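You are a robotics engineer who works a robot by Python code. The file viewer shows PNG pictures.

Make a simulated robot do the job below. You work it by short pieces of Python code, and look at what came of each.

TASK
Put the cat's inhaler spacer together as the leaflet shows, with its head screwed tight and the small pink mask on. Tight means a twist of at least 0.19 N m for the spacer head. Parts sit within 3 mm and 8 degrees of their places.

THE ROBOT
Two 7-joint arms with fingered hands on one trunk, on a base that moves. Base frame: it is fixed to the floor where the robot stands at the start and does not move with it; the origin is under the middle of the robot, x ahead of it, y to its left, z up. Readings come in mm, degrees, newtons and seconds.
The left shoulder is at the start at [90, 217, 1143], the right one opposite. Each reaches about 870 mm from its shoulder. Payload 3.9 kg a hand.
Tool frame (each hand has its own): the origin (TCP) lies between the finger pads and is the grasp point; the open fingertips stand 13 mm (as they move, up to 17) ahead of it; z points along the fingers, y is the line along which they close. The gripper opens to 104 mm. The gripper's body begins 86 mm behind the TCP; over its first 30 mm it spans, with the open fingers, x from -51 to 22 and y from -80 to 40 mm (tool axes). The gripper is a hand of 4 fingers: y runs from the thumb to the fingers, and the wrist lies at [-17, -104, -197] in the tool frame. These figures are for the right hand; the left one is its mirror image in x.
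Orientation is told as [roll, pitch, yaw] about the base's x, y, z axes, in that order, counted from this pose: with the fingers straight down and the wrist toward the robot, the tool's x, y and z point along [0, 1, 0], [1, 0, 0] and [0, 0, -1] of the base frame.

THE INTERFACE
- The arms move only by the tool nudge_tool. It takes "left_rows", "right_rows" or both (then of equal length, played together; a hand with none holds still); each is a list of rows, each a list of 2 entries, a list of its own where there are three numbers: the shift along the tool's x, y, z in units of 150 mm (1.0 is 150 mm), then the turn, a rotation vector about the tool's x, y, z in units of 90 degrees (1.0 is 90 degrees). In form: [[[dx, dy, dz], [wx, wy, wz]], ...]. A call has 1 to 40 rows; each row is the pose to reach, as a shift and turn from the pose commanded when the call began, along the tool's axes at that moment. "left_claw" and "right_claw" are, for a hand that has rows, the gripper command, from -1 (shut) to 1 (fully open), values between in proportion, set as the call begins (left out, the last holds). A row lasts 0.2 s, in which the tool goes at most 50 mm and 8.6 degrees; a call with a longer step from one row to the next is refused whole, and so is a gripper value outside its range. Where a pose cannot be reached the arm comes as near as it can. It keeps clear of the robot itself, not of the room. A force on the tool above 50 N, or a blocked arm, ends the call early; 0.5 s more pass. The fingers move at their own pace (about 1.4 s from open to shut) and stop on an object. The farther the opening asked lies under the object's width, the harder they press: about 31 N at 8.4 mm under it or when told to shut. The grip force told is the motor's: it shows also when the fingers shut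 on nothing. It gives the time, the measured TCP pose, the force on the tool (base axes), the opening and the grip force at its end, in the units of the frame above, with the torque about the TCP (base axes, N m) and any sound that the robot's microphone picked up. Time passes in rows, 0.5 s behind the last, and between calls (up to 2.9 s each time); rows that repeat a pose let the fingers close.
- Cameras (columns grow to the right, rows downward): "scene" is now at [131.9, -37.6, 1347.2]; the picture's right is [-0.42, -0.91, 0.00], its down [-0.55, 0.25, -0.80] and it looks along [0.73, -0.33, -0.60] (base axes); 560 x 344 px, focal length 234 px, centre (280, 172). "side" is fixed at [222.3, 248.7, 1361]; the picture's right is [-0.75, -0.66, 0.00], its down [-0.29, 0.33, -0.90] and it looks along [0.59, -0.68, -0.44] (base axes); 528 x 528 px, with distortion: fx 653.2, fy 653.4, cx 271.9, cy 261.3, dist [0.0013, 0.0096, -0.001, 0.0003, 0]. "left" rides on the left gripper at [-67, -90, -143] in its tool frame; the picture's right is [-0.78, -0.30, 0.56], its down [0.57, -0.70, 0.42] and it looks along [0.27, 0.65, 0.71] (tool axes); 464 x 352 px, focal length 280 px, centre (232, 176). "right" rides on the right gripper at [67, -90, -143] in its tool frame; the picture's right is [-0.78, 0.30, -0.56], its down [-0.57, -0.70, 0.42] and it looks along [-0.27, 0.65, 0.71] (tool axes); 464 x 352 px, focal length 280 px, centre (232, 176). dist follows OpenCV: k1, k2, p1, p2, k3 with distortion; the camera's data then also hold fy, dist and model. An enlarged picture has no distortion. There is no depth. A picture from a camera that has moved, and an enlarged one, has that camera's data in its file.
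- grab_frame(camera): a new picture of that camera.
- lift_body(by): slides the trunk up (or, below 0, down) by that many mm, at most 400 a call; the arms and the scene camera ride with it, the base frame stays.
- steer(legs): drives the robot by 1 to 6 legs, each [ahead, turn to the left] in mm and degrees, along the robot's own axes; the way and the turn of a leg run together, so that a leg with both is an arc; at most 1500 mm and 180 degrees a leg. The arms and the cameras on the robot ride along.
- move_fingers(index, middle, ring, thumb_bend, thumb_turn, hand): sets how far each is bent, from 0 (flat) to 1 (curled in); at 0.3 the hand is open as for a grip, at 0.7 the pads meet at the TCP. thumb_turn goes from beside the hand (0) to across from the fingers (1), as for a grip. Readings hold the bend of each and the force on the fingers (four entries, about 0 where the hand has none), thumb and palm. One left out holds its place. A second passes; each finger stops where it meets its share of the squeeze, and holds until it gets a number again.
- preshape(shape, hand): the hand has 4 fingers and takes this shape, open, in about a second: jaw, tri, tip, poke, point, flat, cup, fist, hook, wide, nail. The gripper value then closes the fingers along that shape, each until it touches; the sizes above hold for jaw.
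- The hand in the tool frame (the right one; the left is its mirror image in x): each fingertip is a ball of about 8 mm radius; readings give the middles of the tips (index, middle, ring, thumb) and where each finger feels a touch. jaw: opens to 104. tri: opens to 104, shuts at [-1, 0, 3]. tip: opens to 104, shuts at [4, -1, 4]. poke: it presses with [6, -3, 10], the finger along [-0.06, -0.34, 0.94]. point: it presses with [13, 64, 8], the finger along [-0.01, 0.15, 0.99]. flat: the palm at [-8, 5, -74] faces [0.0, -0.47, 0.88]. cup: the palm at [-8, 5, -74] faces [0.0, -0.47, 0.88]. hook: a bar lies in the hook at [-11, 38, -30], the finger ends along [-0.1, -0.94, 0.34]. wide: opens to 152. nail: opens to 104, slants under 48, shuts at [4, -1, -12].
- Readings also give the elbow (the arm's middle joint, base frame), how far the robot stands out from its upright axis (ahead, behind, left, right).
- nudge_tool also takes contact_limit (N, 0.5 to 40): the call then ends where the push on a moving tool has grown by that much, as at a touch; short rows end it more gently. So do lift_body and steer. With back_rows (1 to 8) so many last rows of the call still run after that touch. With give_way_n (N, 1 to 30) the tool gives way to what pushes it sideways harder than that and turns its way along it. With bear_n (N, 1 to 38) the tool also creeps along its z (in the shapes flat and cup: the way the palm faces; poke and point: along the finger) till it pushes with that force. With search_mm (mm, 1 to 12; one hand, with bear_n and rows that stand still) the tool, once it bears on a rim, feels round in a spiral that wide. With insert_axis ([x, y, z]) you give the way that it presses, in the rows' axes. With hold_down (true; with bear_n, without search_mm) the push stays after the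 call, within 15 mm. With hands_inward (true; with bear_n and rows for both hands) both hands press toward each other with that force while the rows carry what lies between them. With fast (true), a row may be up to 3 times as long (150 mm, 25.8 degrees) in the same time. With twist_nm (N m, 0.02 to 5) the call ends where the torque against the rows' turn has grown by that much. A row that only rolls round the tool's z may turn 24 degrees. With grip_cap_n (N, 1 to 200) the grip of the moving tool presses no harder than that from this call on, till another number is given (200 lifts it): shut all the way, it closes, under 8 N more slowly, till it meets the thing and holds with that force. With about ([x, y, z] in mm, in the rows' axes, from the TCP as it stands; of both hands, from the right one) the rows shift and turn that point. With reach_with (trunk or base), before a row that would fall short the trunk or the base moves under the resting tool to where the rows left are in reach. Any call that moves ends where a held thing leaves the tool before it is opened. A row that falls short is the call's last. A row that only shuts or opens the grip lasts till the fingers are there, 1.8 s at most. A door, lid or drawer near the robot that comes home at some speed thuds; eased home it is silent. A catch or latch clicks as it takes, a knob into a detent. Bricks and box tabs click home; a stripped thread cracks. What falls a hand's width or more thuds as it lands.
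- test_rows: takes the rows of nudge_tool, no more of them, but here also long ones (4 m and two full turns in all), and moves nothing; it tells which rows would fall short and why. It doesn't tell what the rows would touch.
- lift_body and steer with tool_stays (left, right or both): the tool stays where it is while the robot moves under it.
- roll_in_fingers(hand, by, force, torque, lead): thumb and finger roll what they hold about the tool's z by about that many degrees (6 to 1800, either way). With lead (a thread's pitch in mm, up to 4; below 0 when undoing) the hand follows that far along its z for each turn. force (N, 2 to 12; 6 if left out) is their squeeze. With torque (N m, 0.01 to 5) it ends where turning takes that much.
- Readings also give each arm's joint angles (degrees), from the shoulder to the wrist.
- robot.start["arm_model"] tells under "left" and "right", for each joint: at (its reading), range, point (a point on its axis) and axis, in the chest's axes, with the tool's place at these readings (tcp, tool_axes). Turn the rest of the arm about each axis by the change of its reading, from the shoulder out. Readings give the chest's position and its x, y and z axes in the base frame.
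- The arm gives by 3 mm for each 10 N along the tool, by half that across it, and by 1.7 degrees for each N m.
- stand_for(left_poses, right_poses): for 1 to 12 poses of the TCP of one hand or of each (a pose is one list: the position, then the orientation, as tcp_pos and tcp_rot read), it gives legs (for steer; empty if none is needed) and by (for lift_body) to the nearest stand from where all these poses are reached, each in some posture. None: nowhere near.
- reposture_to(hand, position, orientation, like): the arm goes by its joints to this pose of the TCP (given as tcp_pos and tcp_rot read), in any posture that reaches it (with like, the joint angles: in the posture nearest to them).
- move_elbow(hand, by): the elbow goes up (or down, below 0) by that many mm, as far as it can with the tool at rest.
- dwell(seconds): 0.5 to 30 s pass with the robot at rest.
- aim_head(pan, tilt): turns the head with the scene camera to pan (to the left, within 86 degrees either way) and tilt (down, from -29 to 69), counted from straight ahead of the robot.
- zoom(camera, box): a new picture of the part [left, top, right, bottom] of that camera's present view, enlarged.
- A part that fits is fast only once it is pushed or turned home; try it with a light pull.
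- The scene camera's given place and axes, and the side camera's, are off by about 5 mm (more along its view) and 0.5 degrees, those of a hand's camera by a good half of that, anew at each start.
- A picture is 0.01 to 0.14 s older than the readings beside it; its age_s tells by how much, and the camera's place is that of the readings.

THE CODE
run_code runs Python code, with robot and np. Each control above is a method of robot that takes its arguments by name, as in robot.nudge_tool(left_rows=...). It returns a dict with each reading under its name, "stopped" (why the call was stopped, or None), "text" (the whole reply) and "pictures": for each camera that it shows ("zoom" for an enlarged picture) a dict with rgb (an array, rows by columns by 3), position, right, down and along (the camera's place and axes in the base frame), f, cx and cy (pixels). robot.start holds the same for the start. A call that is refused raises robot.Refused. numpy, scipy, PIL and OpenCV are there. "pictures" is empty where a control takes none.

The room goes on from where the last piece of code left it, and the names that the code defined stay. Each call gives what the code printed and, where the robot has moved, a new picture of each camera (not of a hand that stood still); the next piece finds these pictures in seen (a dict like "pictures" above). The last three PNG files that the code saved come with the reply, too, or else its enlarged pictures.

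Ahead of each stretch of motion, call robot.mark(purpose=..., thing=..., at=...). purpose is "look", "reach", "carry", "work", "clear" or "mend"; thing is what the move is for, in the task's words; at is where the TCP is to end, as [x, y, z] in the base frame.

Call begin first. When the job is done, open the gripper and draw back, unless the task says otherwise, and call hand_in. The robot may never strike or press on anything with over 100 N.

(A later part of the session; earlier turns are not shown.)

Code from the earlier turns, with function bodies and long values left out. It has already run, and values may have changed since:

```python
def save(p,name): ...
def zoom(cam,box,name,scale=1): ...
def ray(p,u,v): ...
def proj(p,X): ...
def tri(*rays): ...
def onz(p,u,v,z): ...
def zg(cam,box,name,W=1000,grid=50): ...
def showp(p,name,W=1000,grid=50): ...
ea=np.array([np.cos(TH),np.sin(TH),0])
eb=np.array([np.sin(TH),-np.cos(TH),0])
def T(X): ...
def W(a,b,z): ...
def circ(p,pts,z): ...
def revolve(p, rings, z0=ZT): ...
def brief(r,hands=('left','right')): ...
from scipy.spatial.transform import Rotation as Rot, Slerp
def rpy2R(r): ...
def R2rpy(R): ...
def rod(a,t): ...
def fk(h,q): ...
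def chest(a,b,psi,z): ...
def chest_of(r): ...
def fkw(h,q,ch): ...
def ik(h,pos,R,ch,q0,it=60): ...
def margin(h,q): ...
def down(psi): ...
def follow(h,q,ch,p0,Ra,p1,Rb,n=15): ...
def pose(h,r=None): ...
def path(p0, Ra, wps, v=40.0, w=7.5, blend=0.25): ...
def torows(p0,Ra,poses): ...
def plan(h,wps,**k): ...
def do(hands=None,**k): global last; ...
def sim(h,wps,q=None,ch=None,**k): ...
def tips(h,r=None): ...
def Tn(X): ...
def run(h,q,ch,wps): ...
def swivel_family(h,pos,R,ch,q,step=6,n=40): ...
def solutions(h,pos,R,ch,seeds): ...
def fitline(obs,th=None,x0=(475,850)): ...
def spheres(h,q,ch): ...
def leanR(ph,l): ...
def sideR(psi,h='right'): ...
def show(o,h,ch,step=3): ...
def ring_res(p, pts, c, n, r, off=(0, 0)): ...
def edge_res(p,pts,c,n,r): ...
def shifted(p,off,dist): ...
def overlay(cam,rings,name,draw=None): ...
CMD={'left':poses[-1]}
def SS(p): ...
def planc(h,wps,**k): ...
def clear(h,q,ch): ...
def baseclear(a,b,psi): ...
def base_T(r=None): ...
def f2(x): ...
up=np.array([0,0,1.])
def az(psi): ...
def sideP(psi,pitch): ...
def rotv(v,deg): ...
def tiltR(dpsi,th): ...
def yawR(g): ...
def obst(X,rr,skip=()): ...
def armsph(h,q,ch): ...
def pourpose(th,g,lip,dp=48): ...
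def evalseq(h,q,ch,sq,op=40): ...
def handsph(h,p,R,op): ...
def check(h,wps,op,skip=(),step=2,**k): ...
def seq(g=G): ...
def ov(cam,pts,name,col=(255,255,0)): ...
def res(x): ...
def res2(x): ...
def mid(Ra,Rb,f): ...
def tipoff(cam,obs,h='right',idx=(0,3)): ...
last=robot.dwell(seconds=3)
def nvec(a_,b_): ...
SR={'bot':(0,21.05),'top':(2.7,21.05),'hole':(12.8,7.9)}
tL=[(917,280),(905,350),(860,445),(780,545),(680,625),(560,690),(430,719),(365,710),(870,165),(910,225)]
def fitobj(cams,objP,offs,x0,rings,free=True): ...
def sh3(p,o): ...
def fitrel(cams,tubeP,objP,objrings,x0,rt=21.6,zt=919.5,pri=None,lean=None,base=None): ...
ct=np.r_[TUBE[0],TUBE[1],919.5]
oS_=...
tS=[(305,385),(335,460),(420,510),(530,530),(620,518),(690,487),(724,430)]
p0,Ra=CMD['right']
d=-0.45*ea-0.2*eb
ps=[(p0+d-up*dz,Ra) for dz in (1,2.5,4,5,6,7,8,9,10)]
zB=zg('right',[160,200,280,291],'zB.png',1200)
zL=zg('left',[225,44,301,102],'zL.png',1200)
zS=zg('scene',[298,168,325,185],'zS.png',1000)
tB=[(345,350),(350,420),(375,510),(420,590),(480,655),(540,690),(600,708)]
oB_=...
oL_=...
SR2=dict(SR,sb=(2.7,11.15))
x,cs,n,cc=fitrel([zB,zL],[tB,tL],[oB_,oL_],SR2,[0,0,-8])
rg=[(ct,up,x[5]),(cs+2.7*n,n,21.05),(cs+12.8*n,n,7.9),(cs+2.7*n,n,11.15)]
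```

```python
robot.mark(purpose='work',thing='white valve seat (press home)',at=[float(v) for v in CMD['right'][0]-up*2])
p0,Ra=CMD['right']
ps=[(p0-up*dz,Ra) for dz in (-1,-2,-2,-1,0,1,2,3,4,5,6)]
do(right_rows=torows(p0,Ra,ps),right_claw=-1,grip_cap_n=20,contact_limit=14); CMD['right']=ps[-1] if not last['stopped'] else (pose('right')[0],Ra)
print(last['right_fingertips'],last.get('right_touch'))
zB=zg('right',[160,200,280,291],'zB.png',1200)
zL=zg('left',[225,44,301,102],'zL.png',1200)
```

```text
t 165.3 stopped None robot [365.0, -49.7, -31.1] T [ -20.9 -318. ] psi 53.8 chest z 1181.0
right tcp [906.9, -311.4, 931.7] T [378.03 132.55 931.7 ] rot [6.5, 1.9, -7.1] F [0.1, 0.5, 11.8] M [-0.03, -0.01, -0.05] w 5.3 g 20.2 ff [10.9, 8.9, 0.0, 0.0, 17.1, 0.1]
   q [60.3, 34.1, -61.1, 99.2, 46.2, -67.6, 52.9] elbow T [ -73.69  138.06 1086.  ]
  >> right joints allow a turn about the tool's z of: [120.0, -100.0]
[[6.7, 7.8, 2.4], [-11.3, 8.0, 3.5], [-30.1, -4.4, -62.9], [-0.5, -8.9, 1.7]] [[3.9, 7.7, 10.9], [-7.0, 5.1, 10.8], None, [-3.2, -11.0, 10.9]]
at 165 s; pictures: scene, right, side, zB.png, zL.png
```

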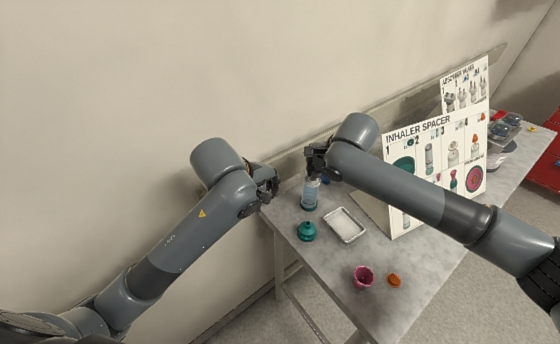

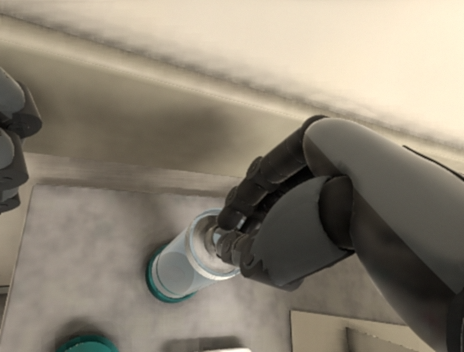

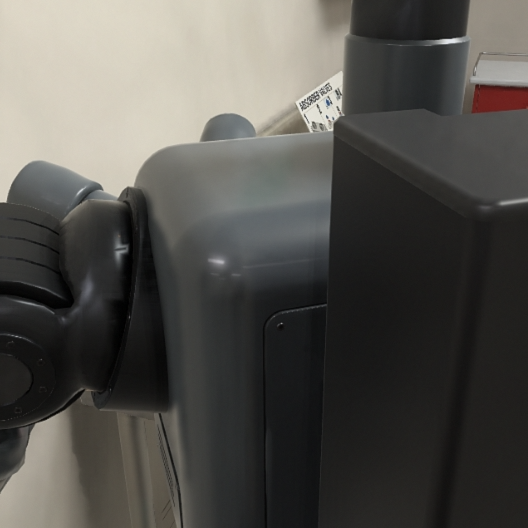

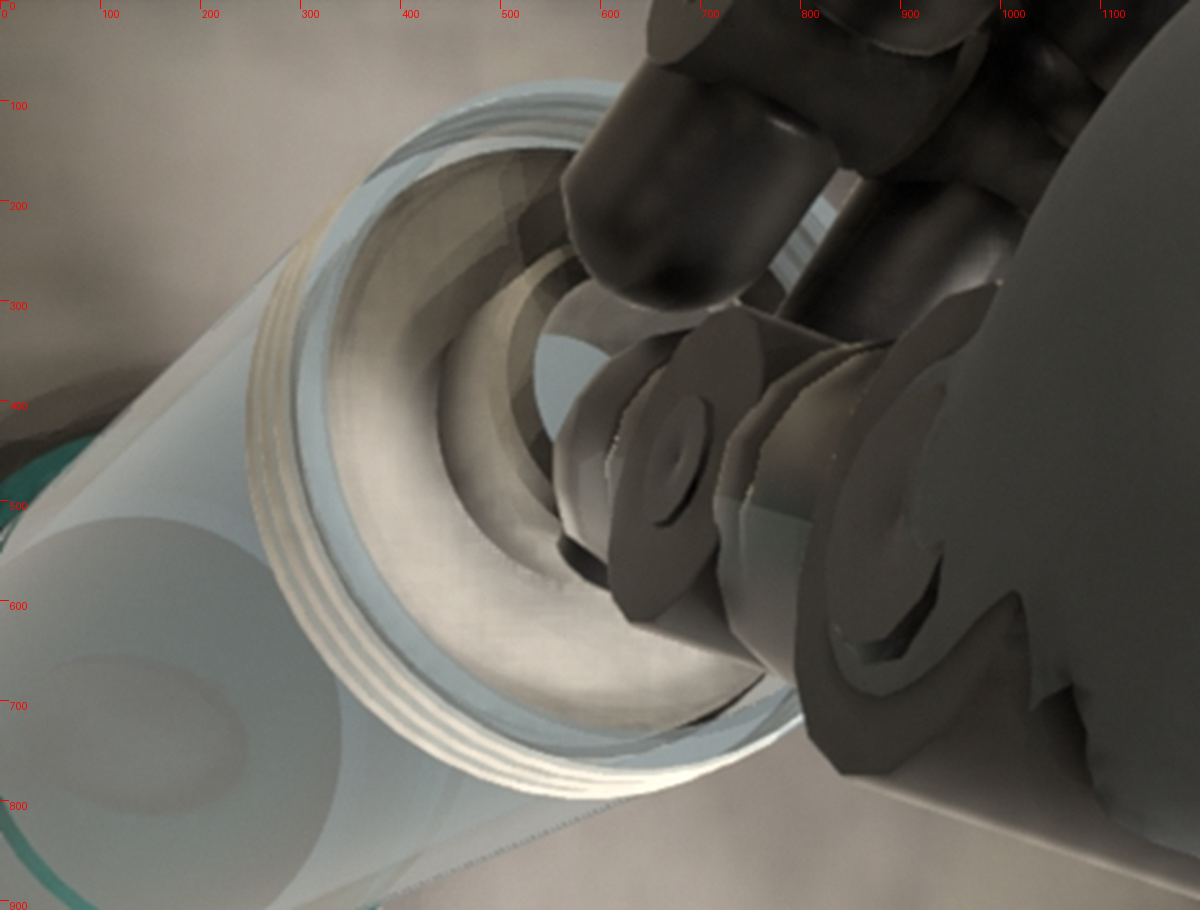

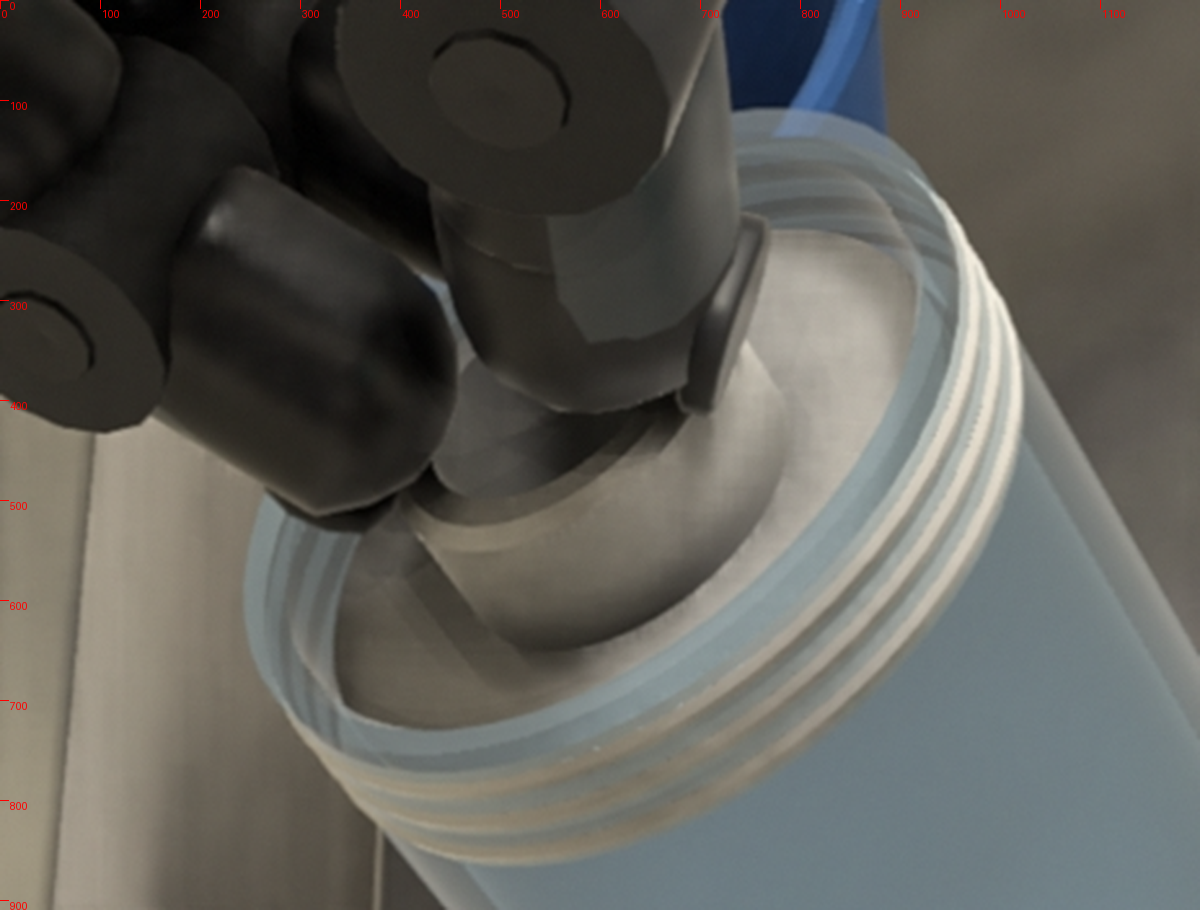

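```python
p0,Ra=CMD['right']
ps=[(p0-up*dz,Ra) for dz in (1.5,3,4.5,6)]
do(right_rows=torows(p0,Ra,ps),contact_limit=12); CMD['right']=ps[-1] if not last['stopped'] else (pose('right')[0],Ra)
print(last['right_fingertips'],last.get('right_touch'))
zL2=zg('left',[225,44,301,102],'zL.png',1200)
```

```text
t 166.3 stopped None robot [365.0, -49.7, -31.1] T [ -20.9 -318. ] psi 53.8 chest z 1180.4
right tcp [907.0, -311.0, 931.4] T [378.28 132.22 931.4 ] rot [6.6, 1.7, -7.0] F [1.3, -1.1, 20.4] M [0.03, 0.02, -0.02] w 5.7 g 20.5 ff [13.0, 9.5, 0.0, 0.1, 21.5, 0.0]
   q [60.1, 34.0, -61.2, 99.0, 45.9, -67.3, 52.8] elbow T [ -74.29  136.4  1085.4 ]
  >> right joints allow a turn about the tool's z of: [120.0, -100.0]
[[6.7, 7.8, 2.4], [-11.3, 8.0, 3.5], [-30.1, -4.4, -62.9], [0.0, -9.6, 1.1]] [[3.4, 7.9, 10.0], [-6.5, 5.0, 11.0], None, [-3.3, -11.7, 9.8]]
at 166 s; pictures: scene, side, zL.png
```

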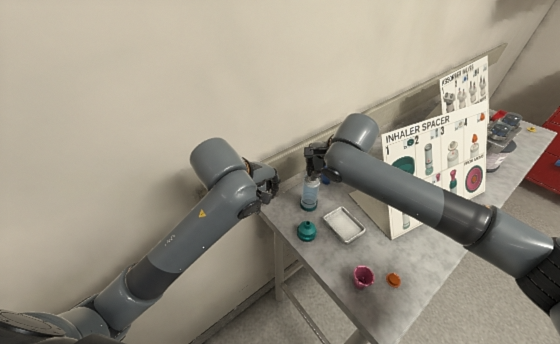

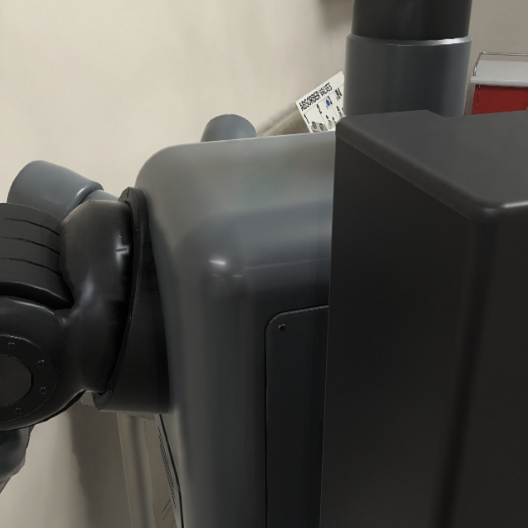

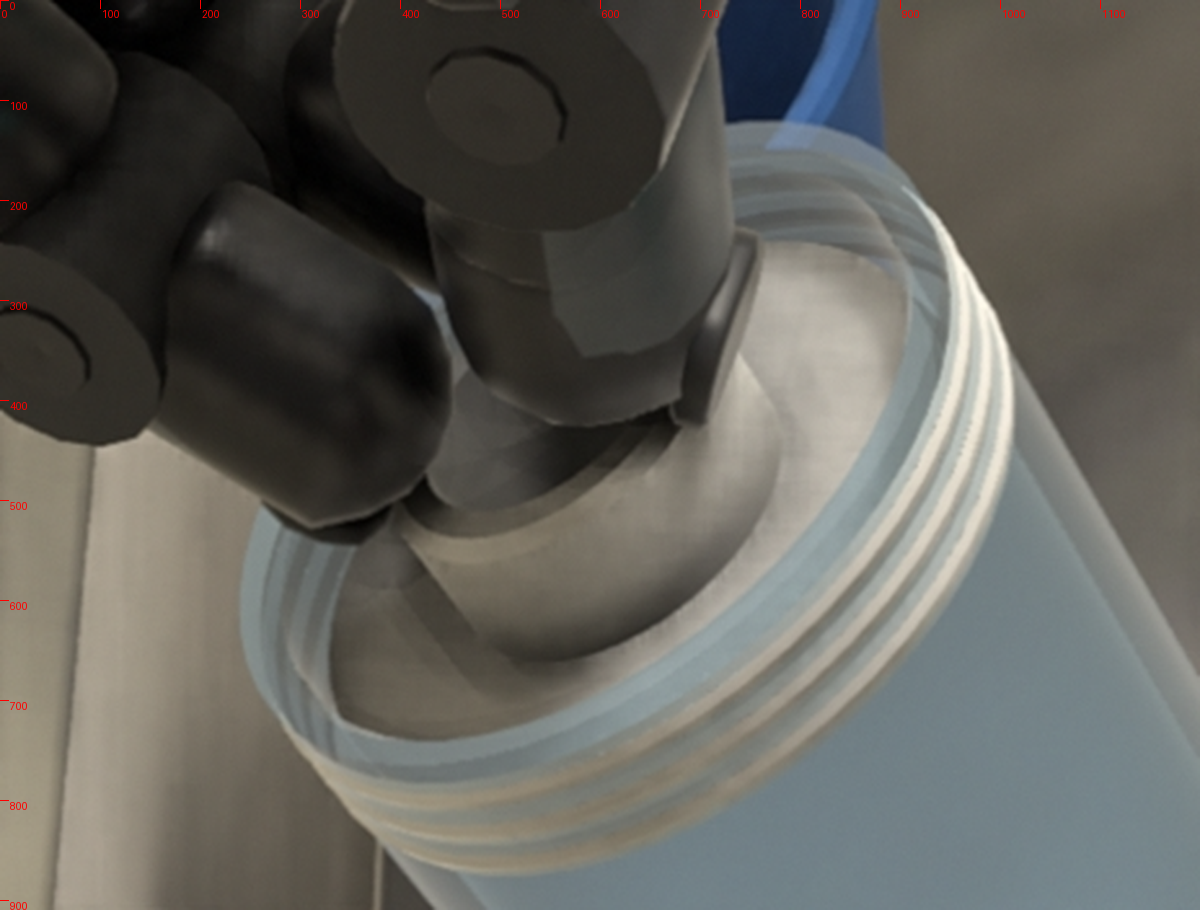

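```python
p0,Ra=CMD['right']
def tdown(psi,t=-2.0): return down(psi)@Rot.from_euler('x',t,degrees=True).as_matrix()
Ro=tdown(22)
wps=[(p0+up*35,Ra),(W(330,128,965),mid(Ra,Ro,0.4)),(W(200,125,930),Ro),(W(90,132,880),Ro),(W(77,134,850),Ro)]
check('right',wps,40,skip=('orange',),v=45,w=7,blend=0.25,step=1)
o=sim('right',wps+[(W(77,134,812),Ro)],v=45,w=7,blend=0.25); show(o,'right',chest_of(last),3)
rows,end=planc('right',wps+[(W(77,134,812),Ro)],v=45,w=7,blend=0.25)
print(robot.test_rows(right_rows=rows)['text'])
zo=zg('scene',[384,271,404,291],'zo.png',800)
```

```text
[378. 132. 943.] m 44 e 0.0 {'tube': 8, 'wall': 43} arm {}
[352. 130. 955.] m 37 e 0.0 {'tube': 20} arm {}
[311. 128. 958.] m 28 e 0.0 {'tube': 27} arm {}
[268. 127. 948.] m 20 e 0.0 {} arm {}
[225. 126. 936.] m 13 e 0.0 {} arm {}
[183. 126. 921.] m 7 e 0.0 {} arm {}
[142. 129. 904.] m 3 e 0.0 {} arm {}
[105. 131. 881.] m 2 e 0.0 {} arm {}
[ 81. 133. 860.] m 3 e 0.0 {'pink': 40} arm {}
[ 77. 134. 850.] m 4 e 0.0 {'pink': 41, 'table': 37} arm {}
[ 77. 134. 850.] m 4 e 0.0 {'pink': 41, 'table': 37} arm {}
[ 61.  34. -60. 100.  47. -68.  53.] 0.0 m 44 elbow [ -73.  138. 1090.] wrist [ 274.  118. 1140.] (162, 45, 92)
[ 50.  53. -57. 124.  45. -68.  50.] 0.0 m 20 elbow [-182.  147. 1093.] wrist [ 163.  104. 1143.] (273, 151, 73)
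[ 30.  77. -52. 140.  38. -53.  47.] 0.0 m 4 elbow [-313.  107. 1127.] wrist [  37.  102. 1098.] (399, 273, 83)
[ 12.  84. -53. 137.  23. -36.  49.] 0.0 m 7 elbow [-360.   70. 1133.] wrist [ -32.  108. 1016.] (456, 342, 78)
[ 11.  82. -54. 135.  21. -36.  49.] 0.0 m 9 elbow [-359.   69. 1124.] wrist [ -32.  108. 1005.] (455, 342, 73)
every row is in reach
right fingertips at the last pose, as now bent (base frame): [[637.0, -421.0, 811.0], [637.0, -439.0, 811.0], [623.0, -458.0, 877.0], [620.0, -429.0, 813.0]]
at 166 s; pictures: scene, side, zo.png
```

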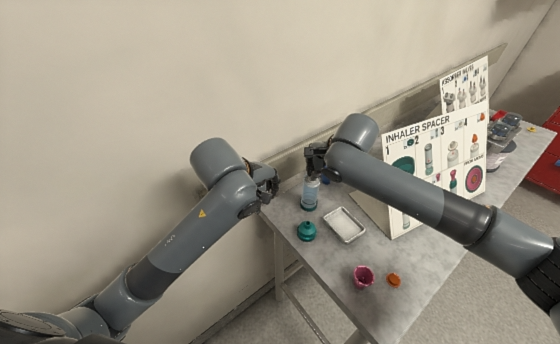

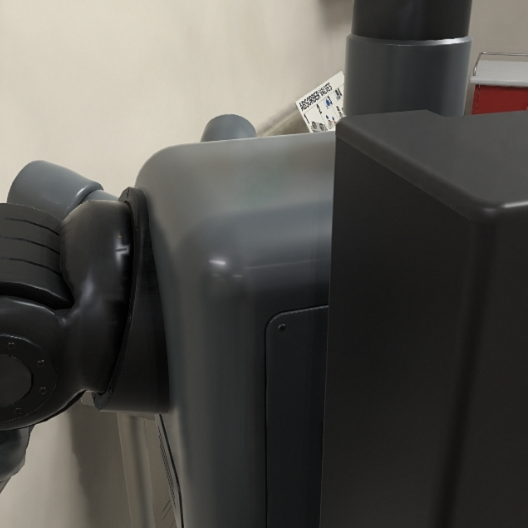

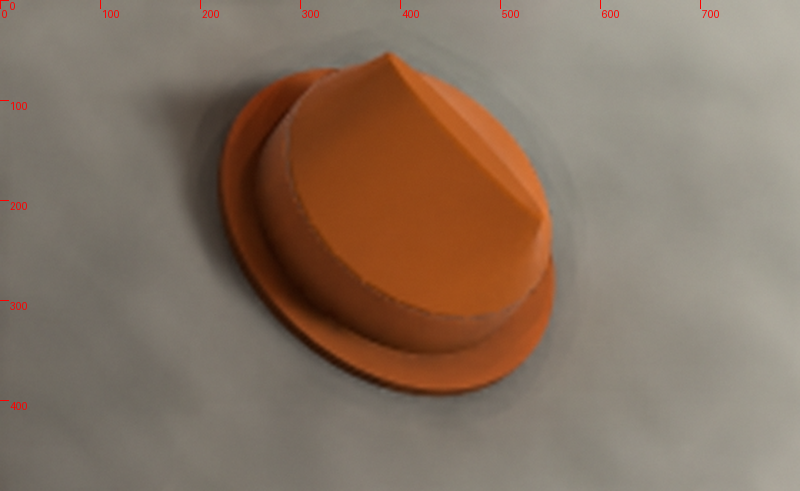

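```python
robot.mark(purpose='reach',thing='orange valve',at=[float(v) for v in W(76,134,814)])
wps=[(p0+up*45,Ra),(W(330,128,965),mid(Ra,Ro,0.4)),(W(200,125,915),Ro),(W(100,132,875),Ro),(W(77,134,856),Ro)]
rows,end=planc('right',wps,v=42,w=7,blend=0.2)
do(right_rows=rows); CMD['right']=end
zB=zg('right',[140,200,260,291],'zB.png',1200)
zL=zg('left',[225,44,301,102],'zL.png',1200)
```

```text
t 168.9 stopped None robot [365.0, -49.7, -31.1] T [ -20.9 -318. ] psi 53.8 chest z 1179.4
right tcp [626.3, -425.8, 858.9] T [ 75.02 129.81 858.9 ] rot [0.1, -1.8, 0.5] F [0.0, 0.6, -0.2] M [-0.02, -0.01, 0.0] w 5.8 g 14.2 ff [3.7, 5.7, 0.0, 0.0, 9.2, 0.1]
   q [14.2, 90.2, -51.0, 142.0, 27.7, -37.0, 50.9] elbow T [-362.97   73.74 1168.9 ]
  >> right joints allow a turn about the tool's z of: [80.0, -230.0]
at 169 s; pictures: scene, right, side, zB.png, zL.png
```

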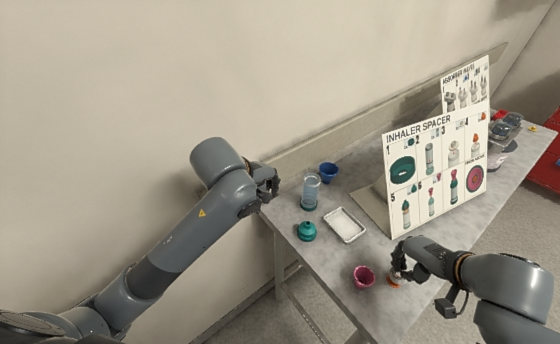

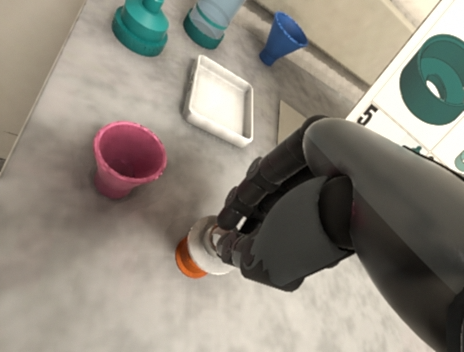

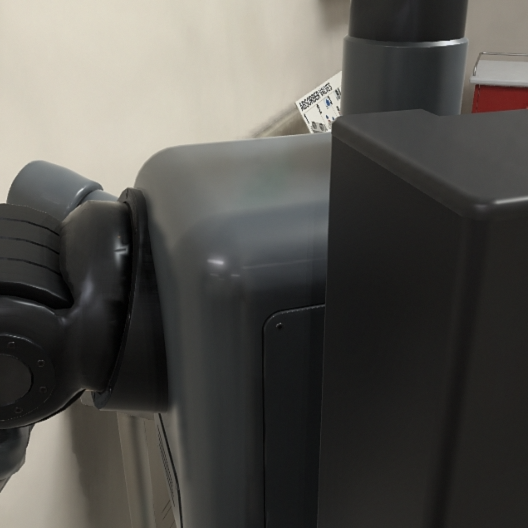

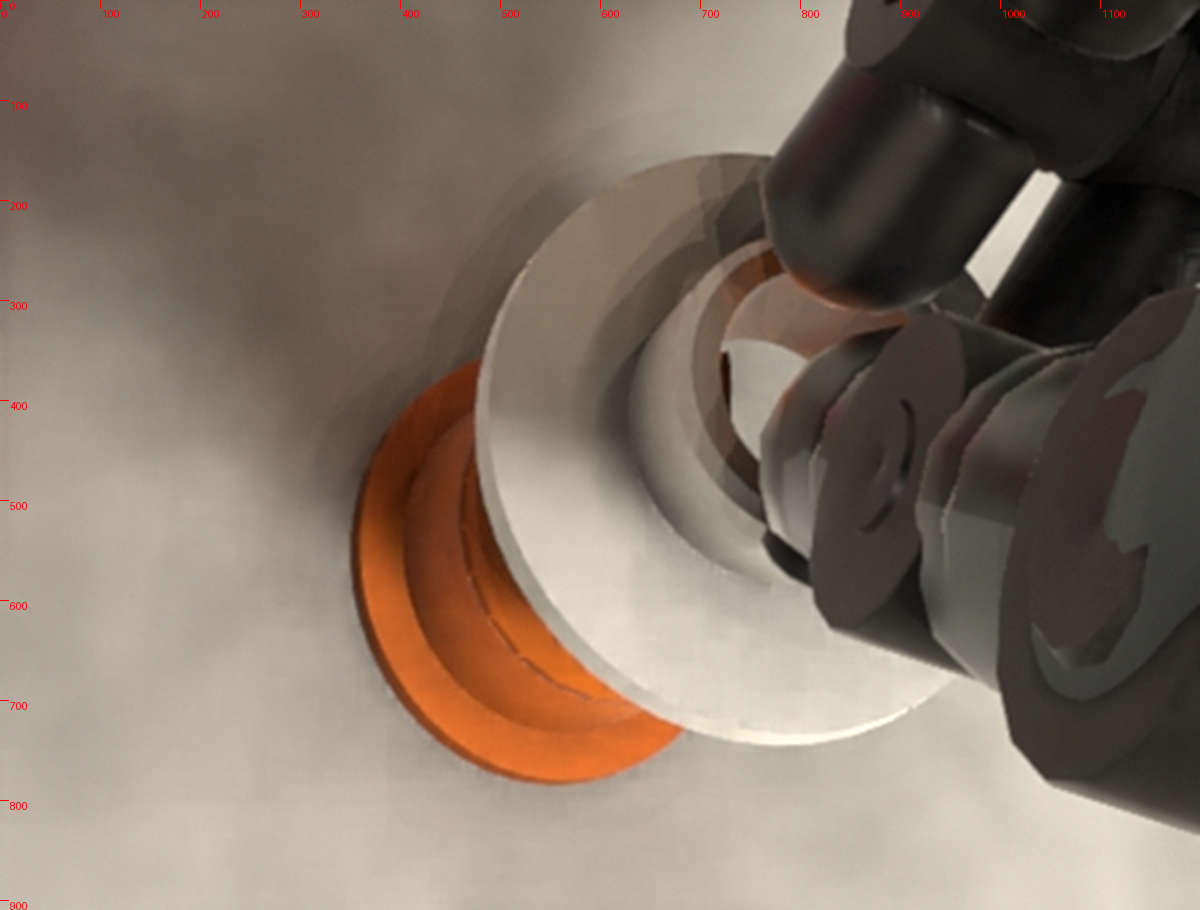

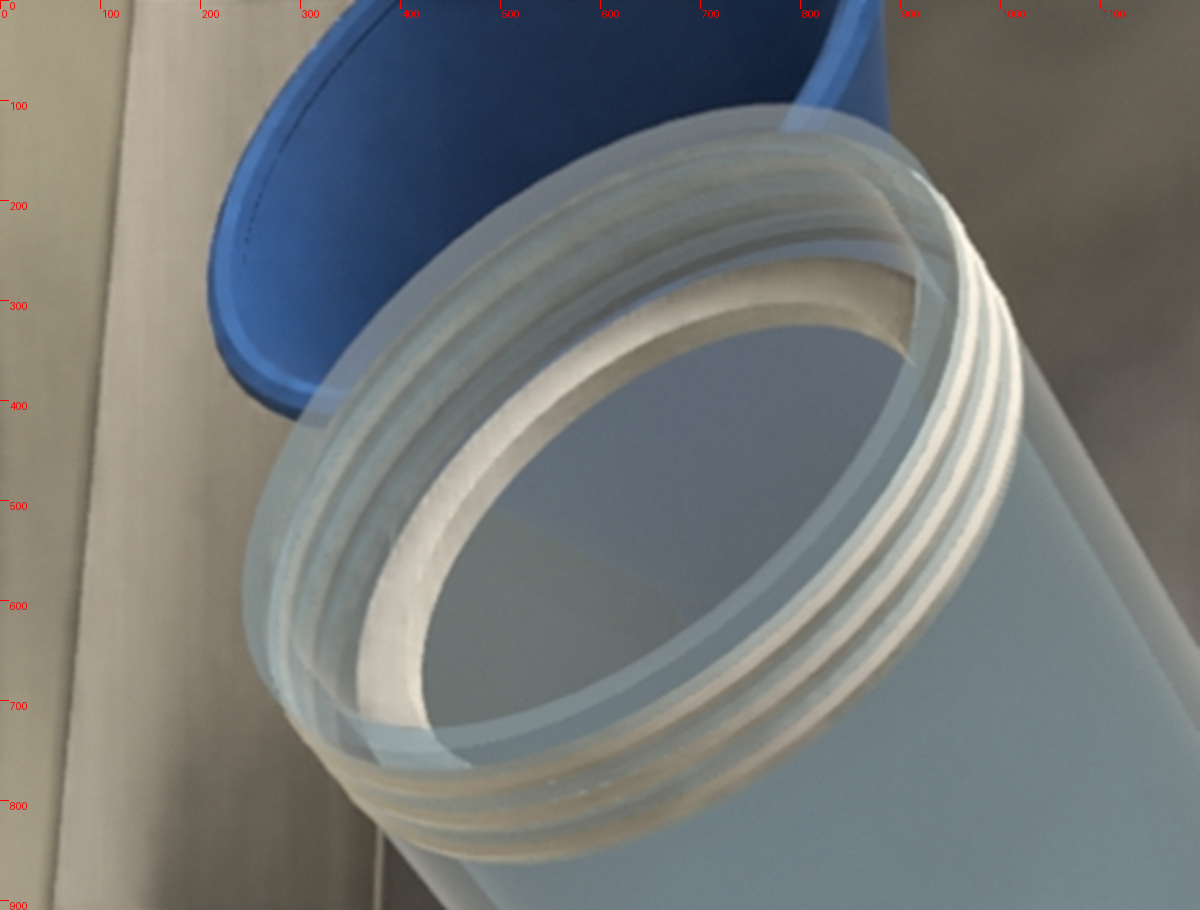

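```python
pH=p0.copy(); RH=Ra.copy(); pH[2]=944.5
robot.mark(purpose='mend',thing='white valve seat (back into the tube)',at=[float(v) for v in pH-up*12])
wps=[(W(100,132,880),Ro),(W(200,125,925),Ro),(W(320,128,968),mid(RH,Ro,0.4)),(pH+up*18-ea*8,RH),(pH,RH)]
rows,end=planc('right',wps,v=35,w=7,blend=0.2)
do(right_rows=rows); CMD['right']=end
print(last['right_fingertips'],last.get('right_touch'))
zB=zg('right',[160,200,280,291],'zB.png',1200)
zL=zg('left',[225,44,301,102],'zL.png',1200)
```

```text
t 171.7 stopped None robot [365.0, -49.7, -31.1] T [ -20.9 -318. ] psi 53.8 chest z 1182.3
right tcp [906.2, -309.7, 945.8] T [378.04 130.71 945.8 ] rot [6.4, 2.5, -7.0] F [0.1, -0.1, 0.1] M [-0.03, 0.01, -0.01] w 4.2 g 20.6 ff [6.2, 7.8, 0.0, 0.1, 13.4, 0.0]
   q [61.4, 34.4, -60.6, 100.0, 47.6, -69.1, 53.1] elbow T [ -72.43  143.35 1091.5 ]
  >> right joints allow a turn about the tool's z of: [120.0, -100.0]
[[6.7, 7.8, 2.4], [-10.6, 7.7, 3.2], [-29.5, -3.6, -63.6], [-0.4, -8.2, 1.8]] [[3.2, 8.3, 11.6], [-6.7, 5.0, 11.4], None, [-2.8, -9.9, 10.9]]
at 172 s; pictures: scene, right, side, zB.png, zL.png
```

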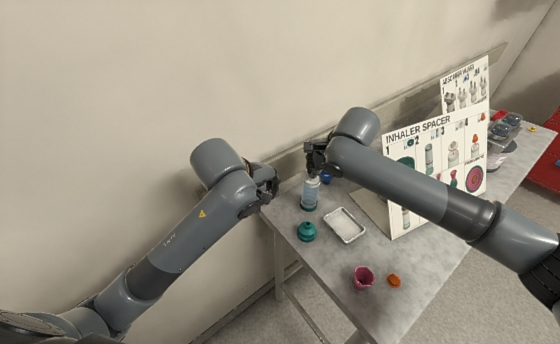

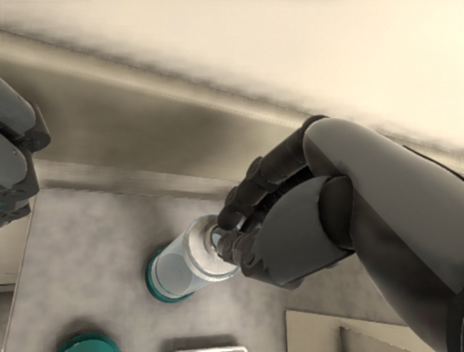

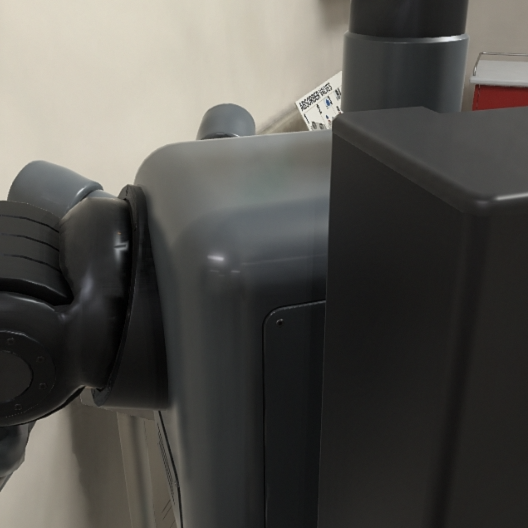

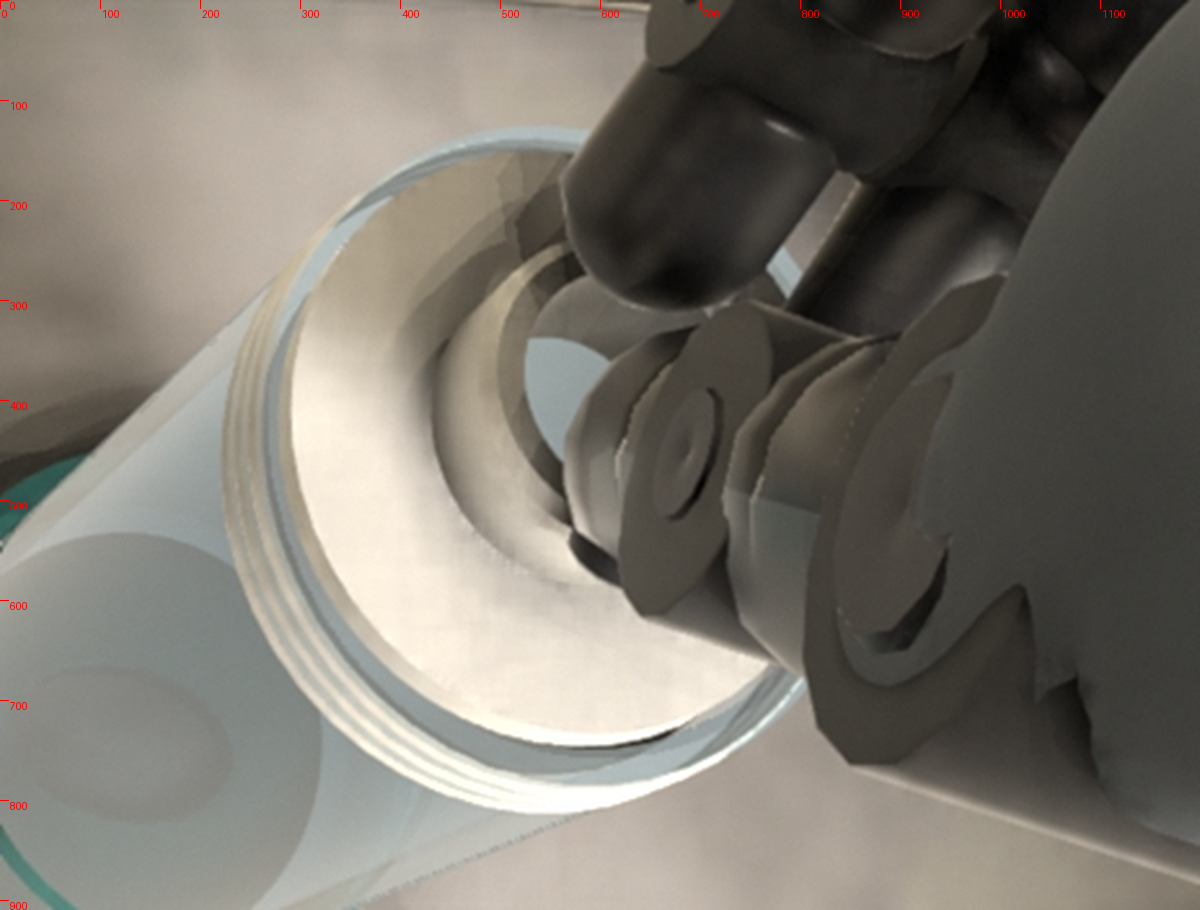

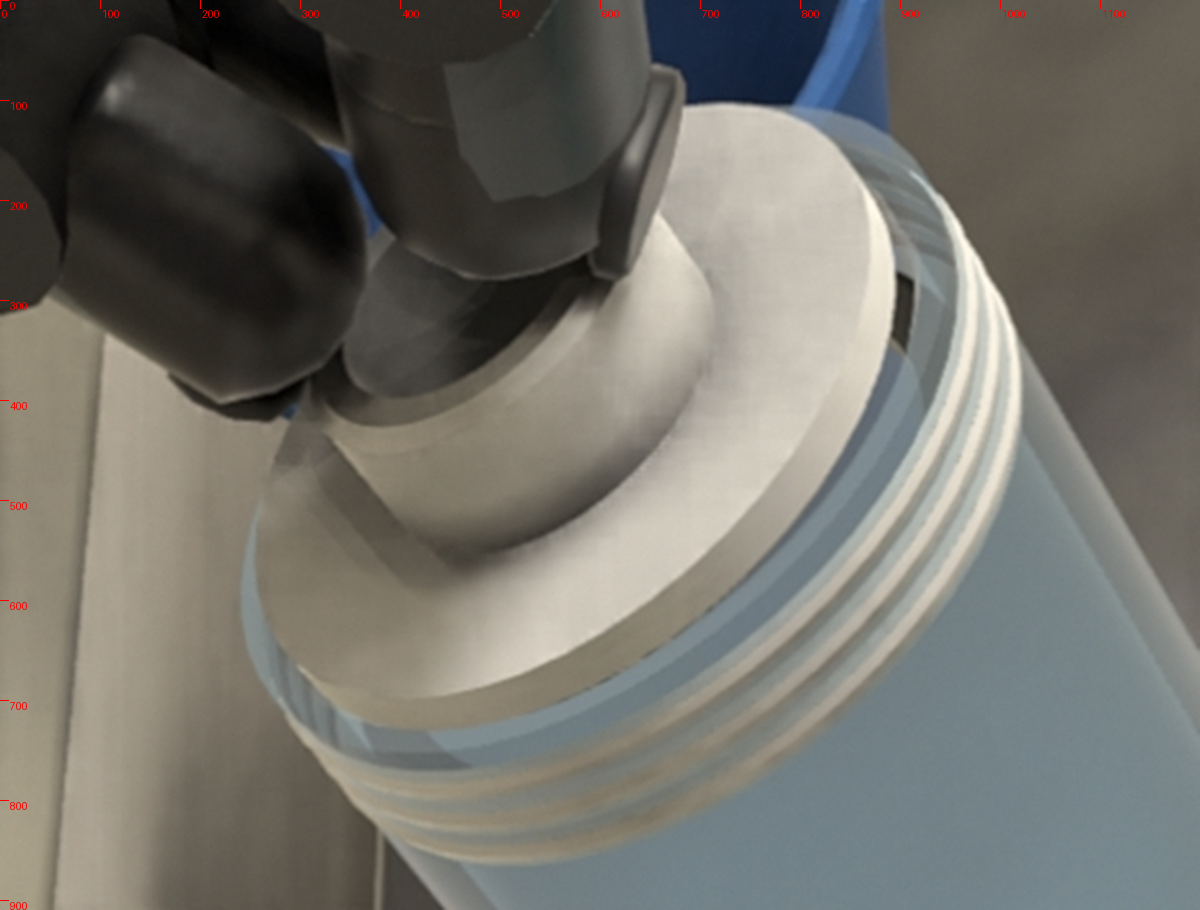

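```python
tB=[(u+1,v+11) for u,v in [(298,400),(303,465),(325,540),(365,610),(410,660),(455,692),(510,720),(570,733),(307,310)]]+[(640,742)]
tL9=[(u,v+9) for u,v in tL]
oB_={'bot':[(280,430),(293,520),(330,600),(400,680),(480,728),(570,746)],'top':[(291,410),(303,500),(345,590),(420,675),(500,720),(590,734),(680,720),(760,668),(310,300),(360,222),(430,172),(520,151)],'hole':[(525,370),(540,315),(580,278),(545,435)]}
oL_={'bot':[(894,280),(880,365),(830,465),(750,570),(650,652),(540,708),(430,730),(350,715)],'top':[(256,550),(268,615),(320,675),(400,698),(520,675),(640,605),(750,505),(830,390),(869,260),(850,160),(790,113),(725,103),(275,460)],'hole':[(343,350),(358,385),(400,398),(470,378),(540,320)]}
x,cs,n,cc=fitrel([zB,zL],[tB,tL9],[oB_,oL_],SR,[0,0,3])
rg=[(ct,up,x[5]),(cs,n,21.05),(cs+2.7*n,n,21.05),(cs+12.8*n,n,7.9)]
overlay(cc[0],rg,'zB.png'); overlay(cc[1],rg,'zL.png')
```

```text
rel a,b,z [-1.01 -3.19  2.78] +- [0.09 0.14 0.15] lean a,b deg [ 1.9 -1.6] +- [0.2 0.2] r 21.89 offs [ 0.1 -4.6 -4.  -3.7  0.6  3.7] rms 0.13 max 0.34
at 172 s; pictures: zB.png, zL.png
```

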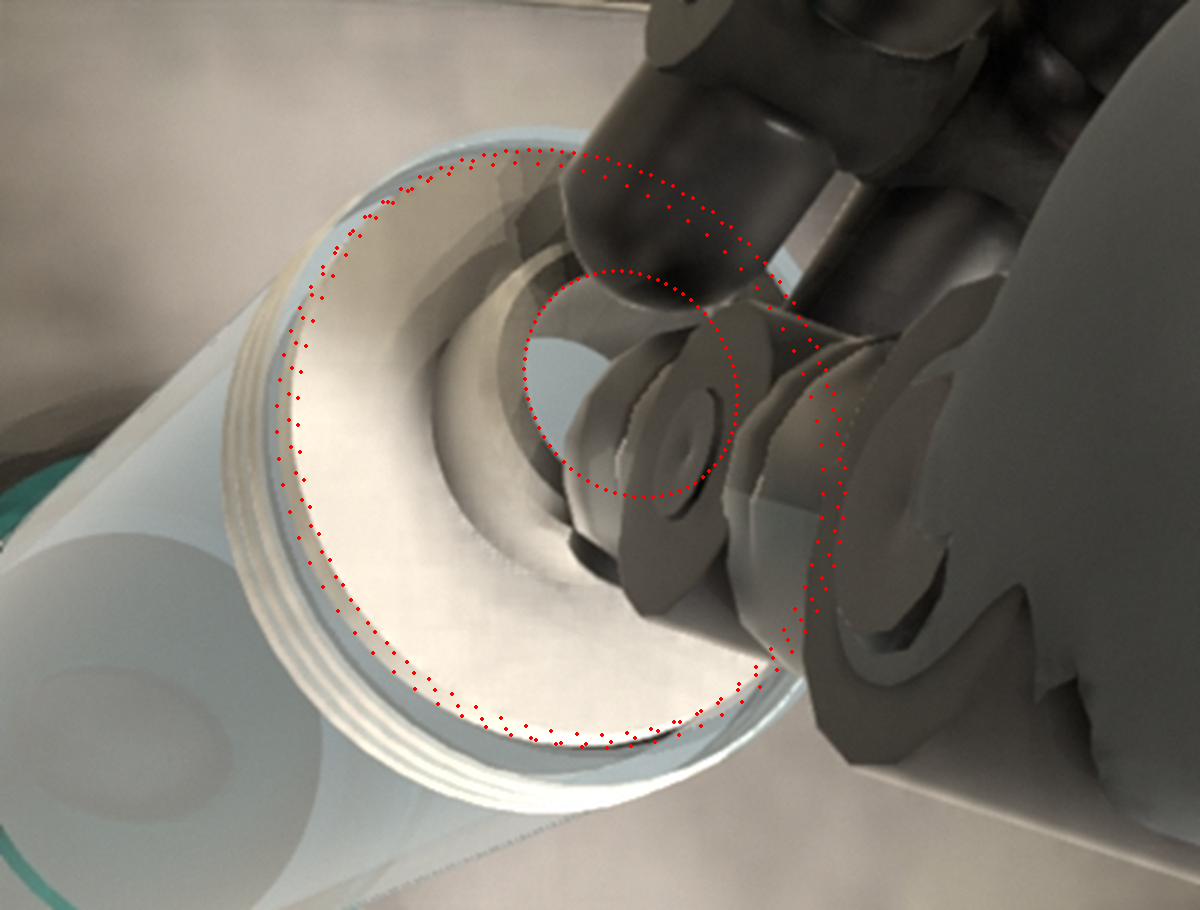

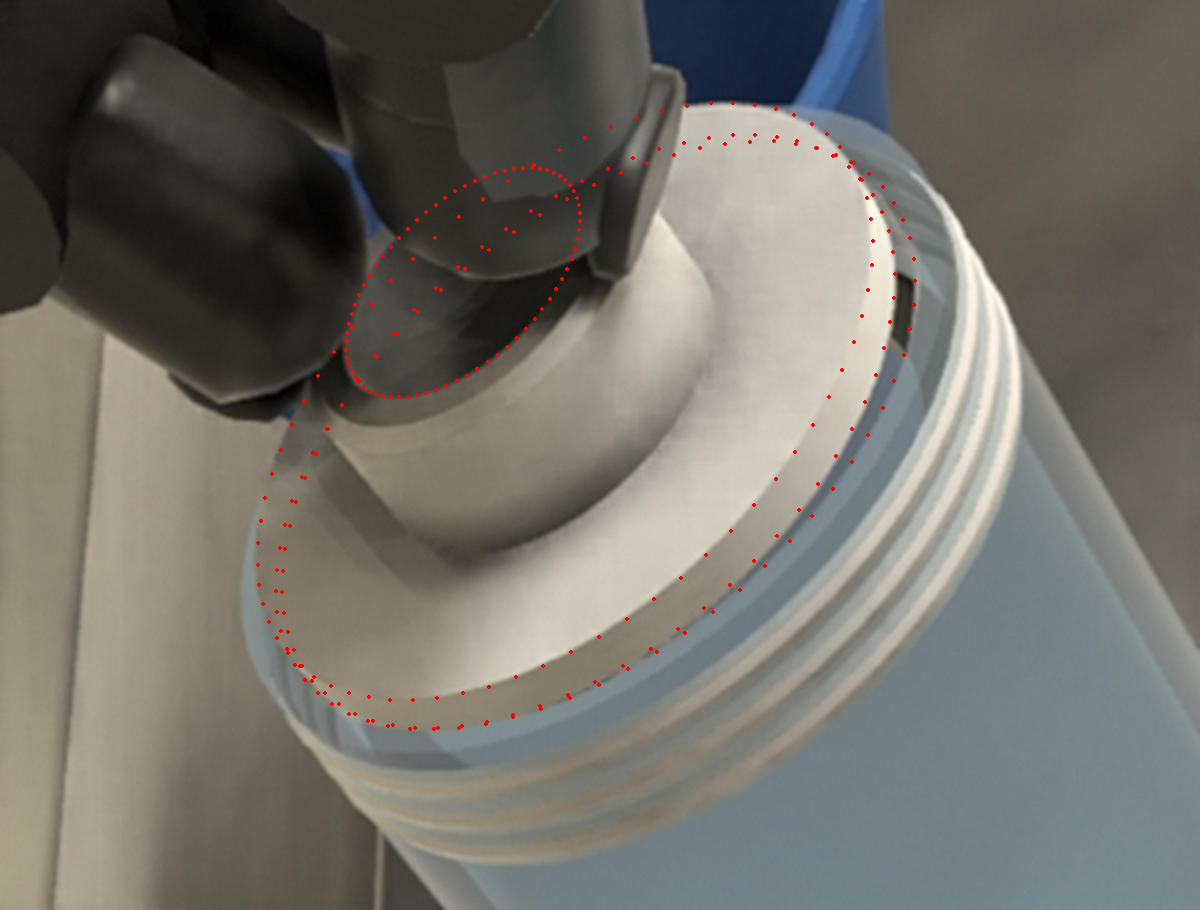

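```python
p0,Ra=CMD['right']
piv=p0+Ra@np.array([0,0,22.])
axr=np.cross(n,up); ang=np.degrees(np.arcsin(np.linalg.norm(axr)))*0.7; axr/=np.linalg.norm(axr)
ps=[]
for f in (0.5,1):
    Rf=rotv(axr,ang*f); ps.append((piv+(0.9*ea+2.8*eb)*f-up*1.0*f+Rf@(p0-piv),Rf@Ra))
do(right_rows=torows(p0,Ra,ps),contact_limit=2); CMD['right']=ps[-1] if not last['stopped'] else pose('right')
zB=zg('right',[160,200,280,291],'zB.png',1200)
zL=zg('left',[225,44,301,102],'zL.png',1200)
zS=zg('scene',[298,168,325,185],'zS.png',1000)
```

```text
t 172.5 stopped None robot [365.0, -49.7, -31.1] T [ -20.9 -318. ] psi 53.8 chest z 1182.3
right tcp [908.5, -313.0, 943.1] T [378.89 134.65 943.1 ] rot [8.1, 1.7, -7.0] F [0.3, 0.7, 0.3] M [0.01, -0.02, -0.04] w 4.4 g 20.0 ff [6.2, 7.8, 0.0, 0.0, 13.5, 0.1]
   q [60.3, 35.0, -59.8, 99.9, 48.0, -67.3, 52.5] elbow T [ -77.35  137.5  1088.9 ]
  >> right joints allow a turn about the tool's z of: [120.0, -100.0]
at 172 s; pictures: scene, right, side, zB.png, zL.png, zS.png
```

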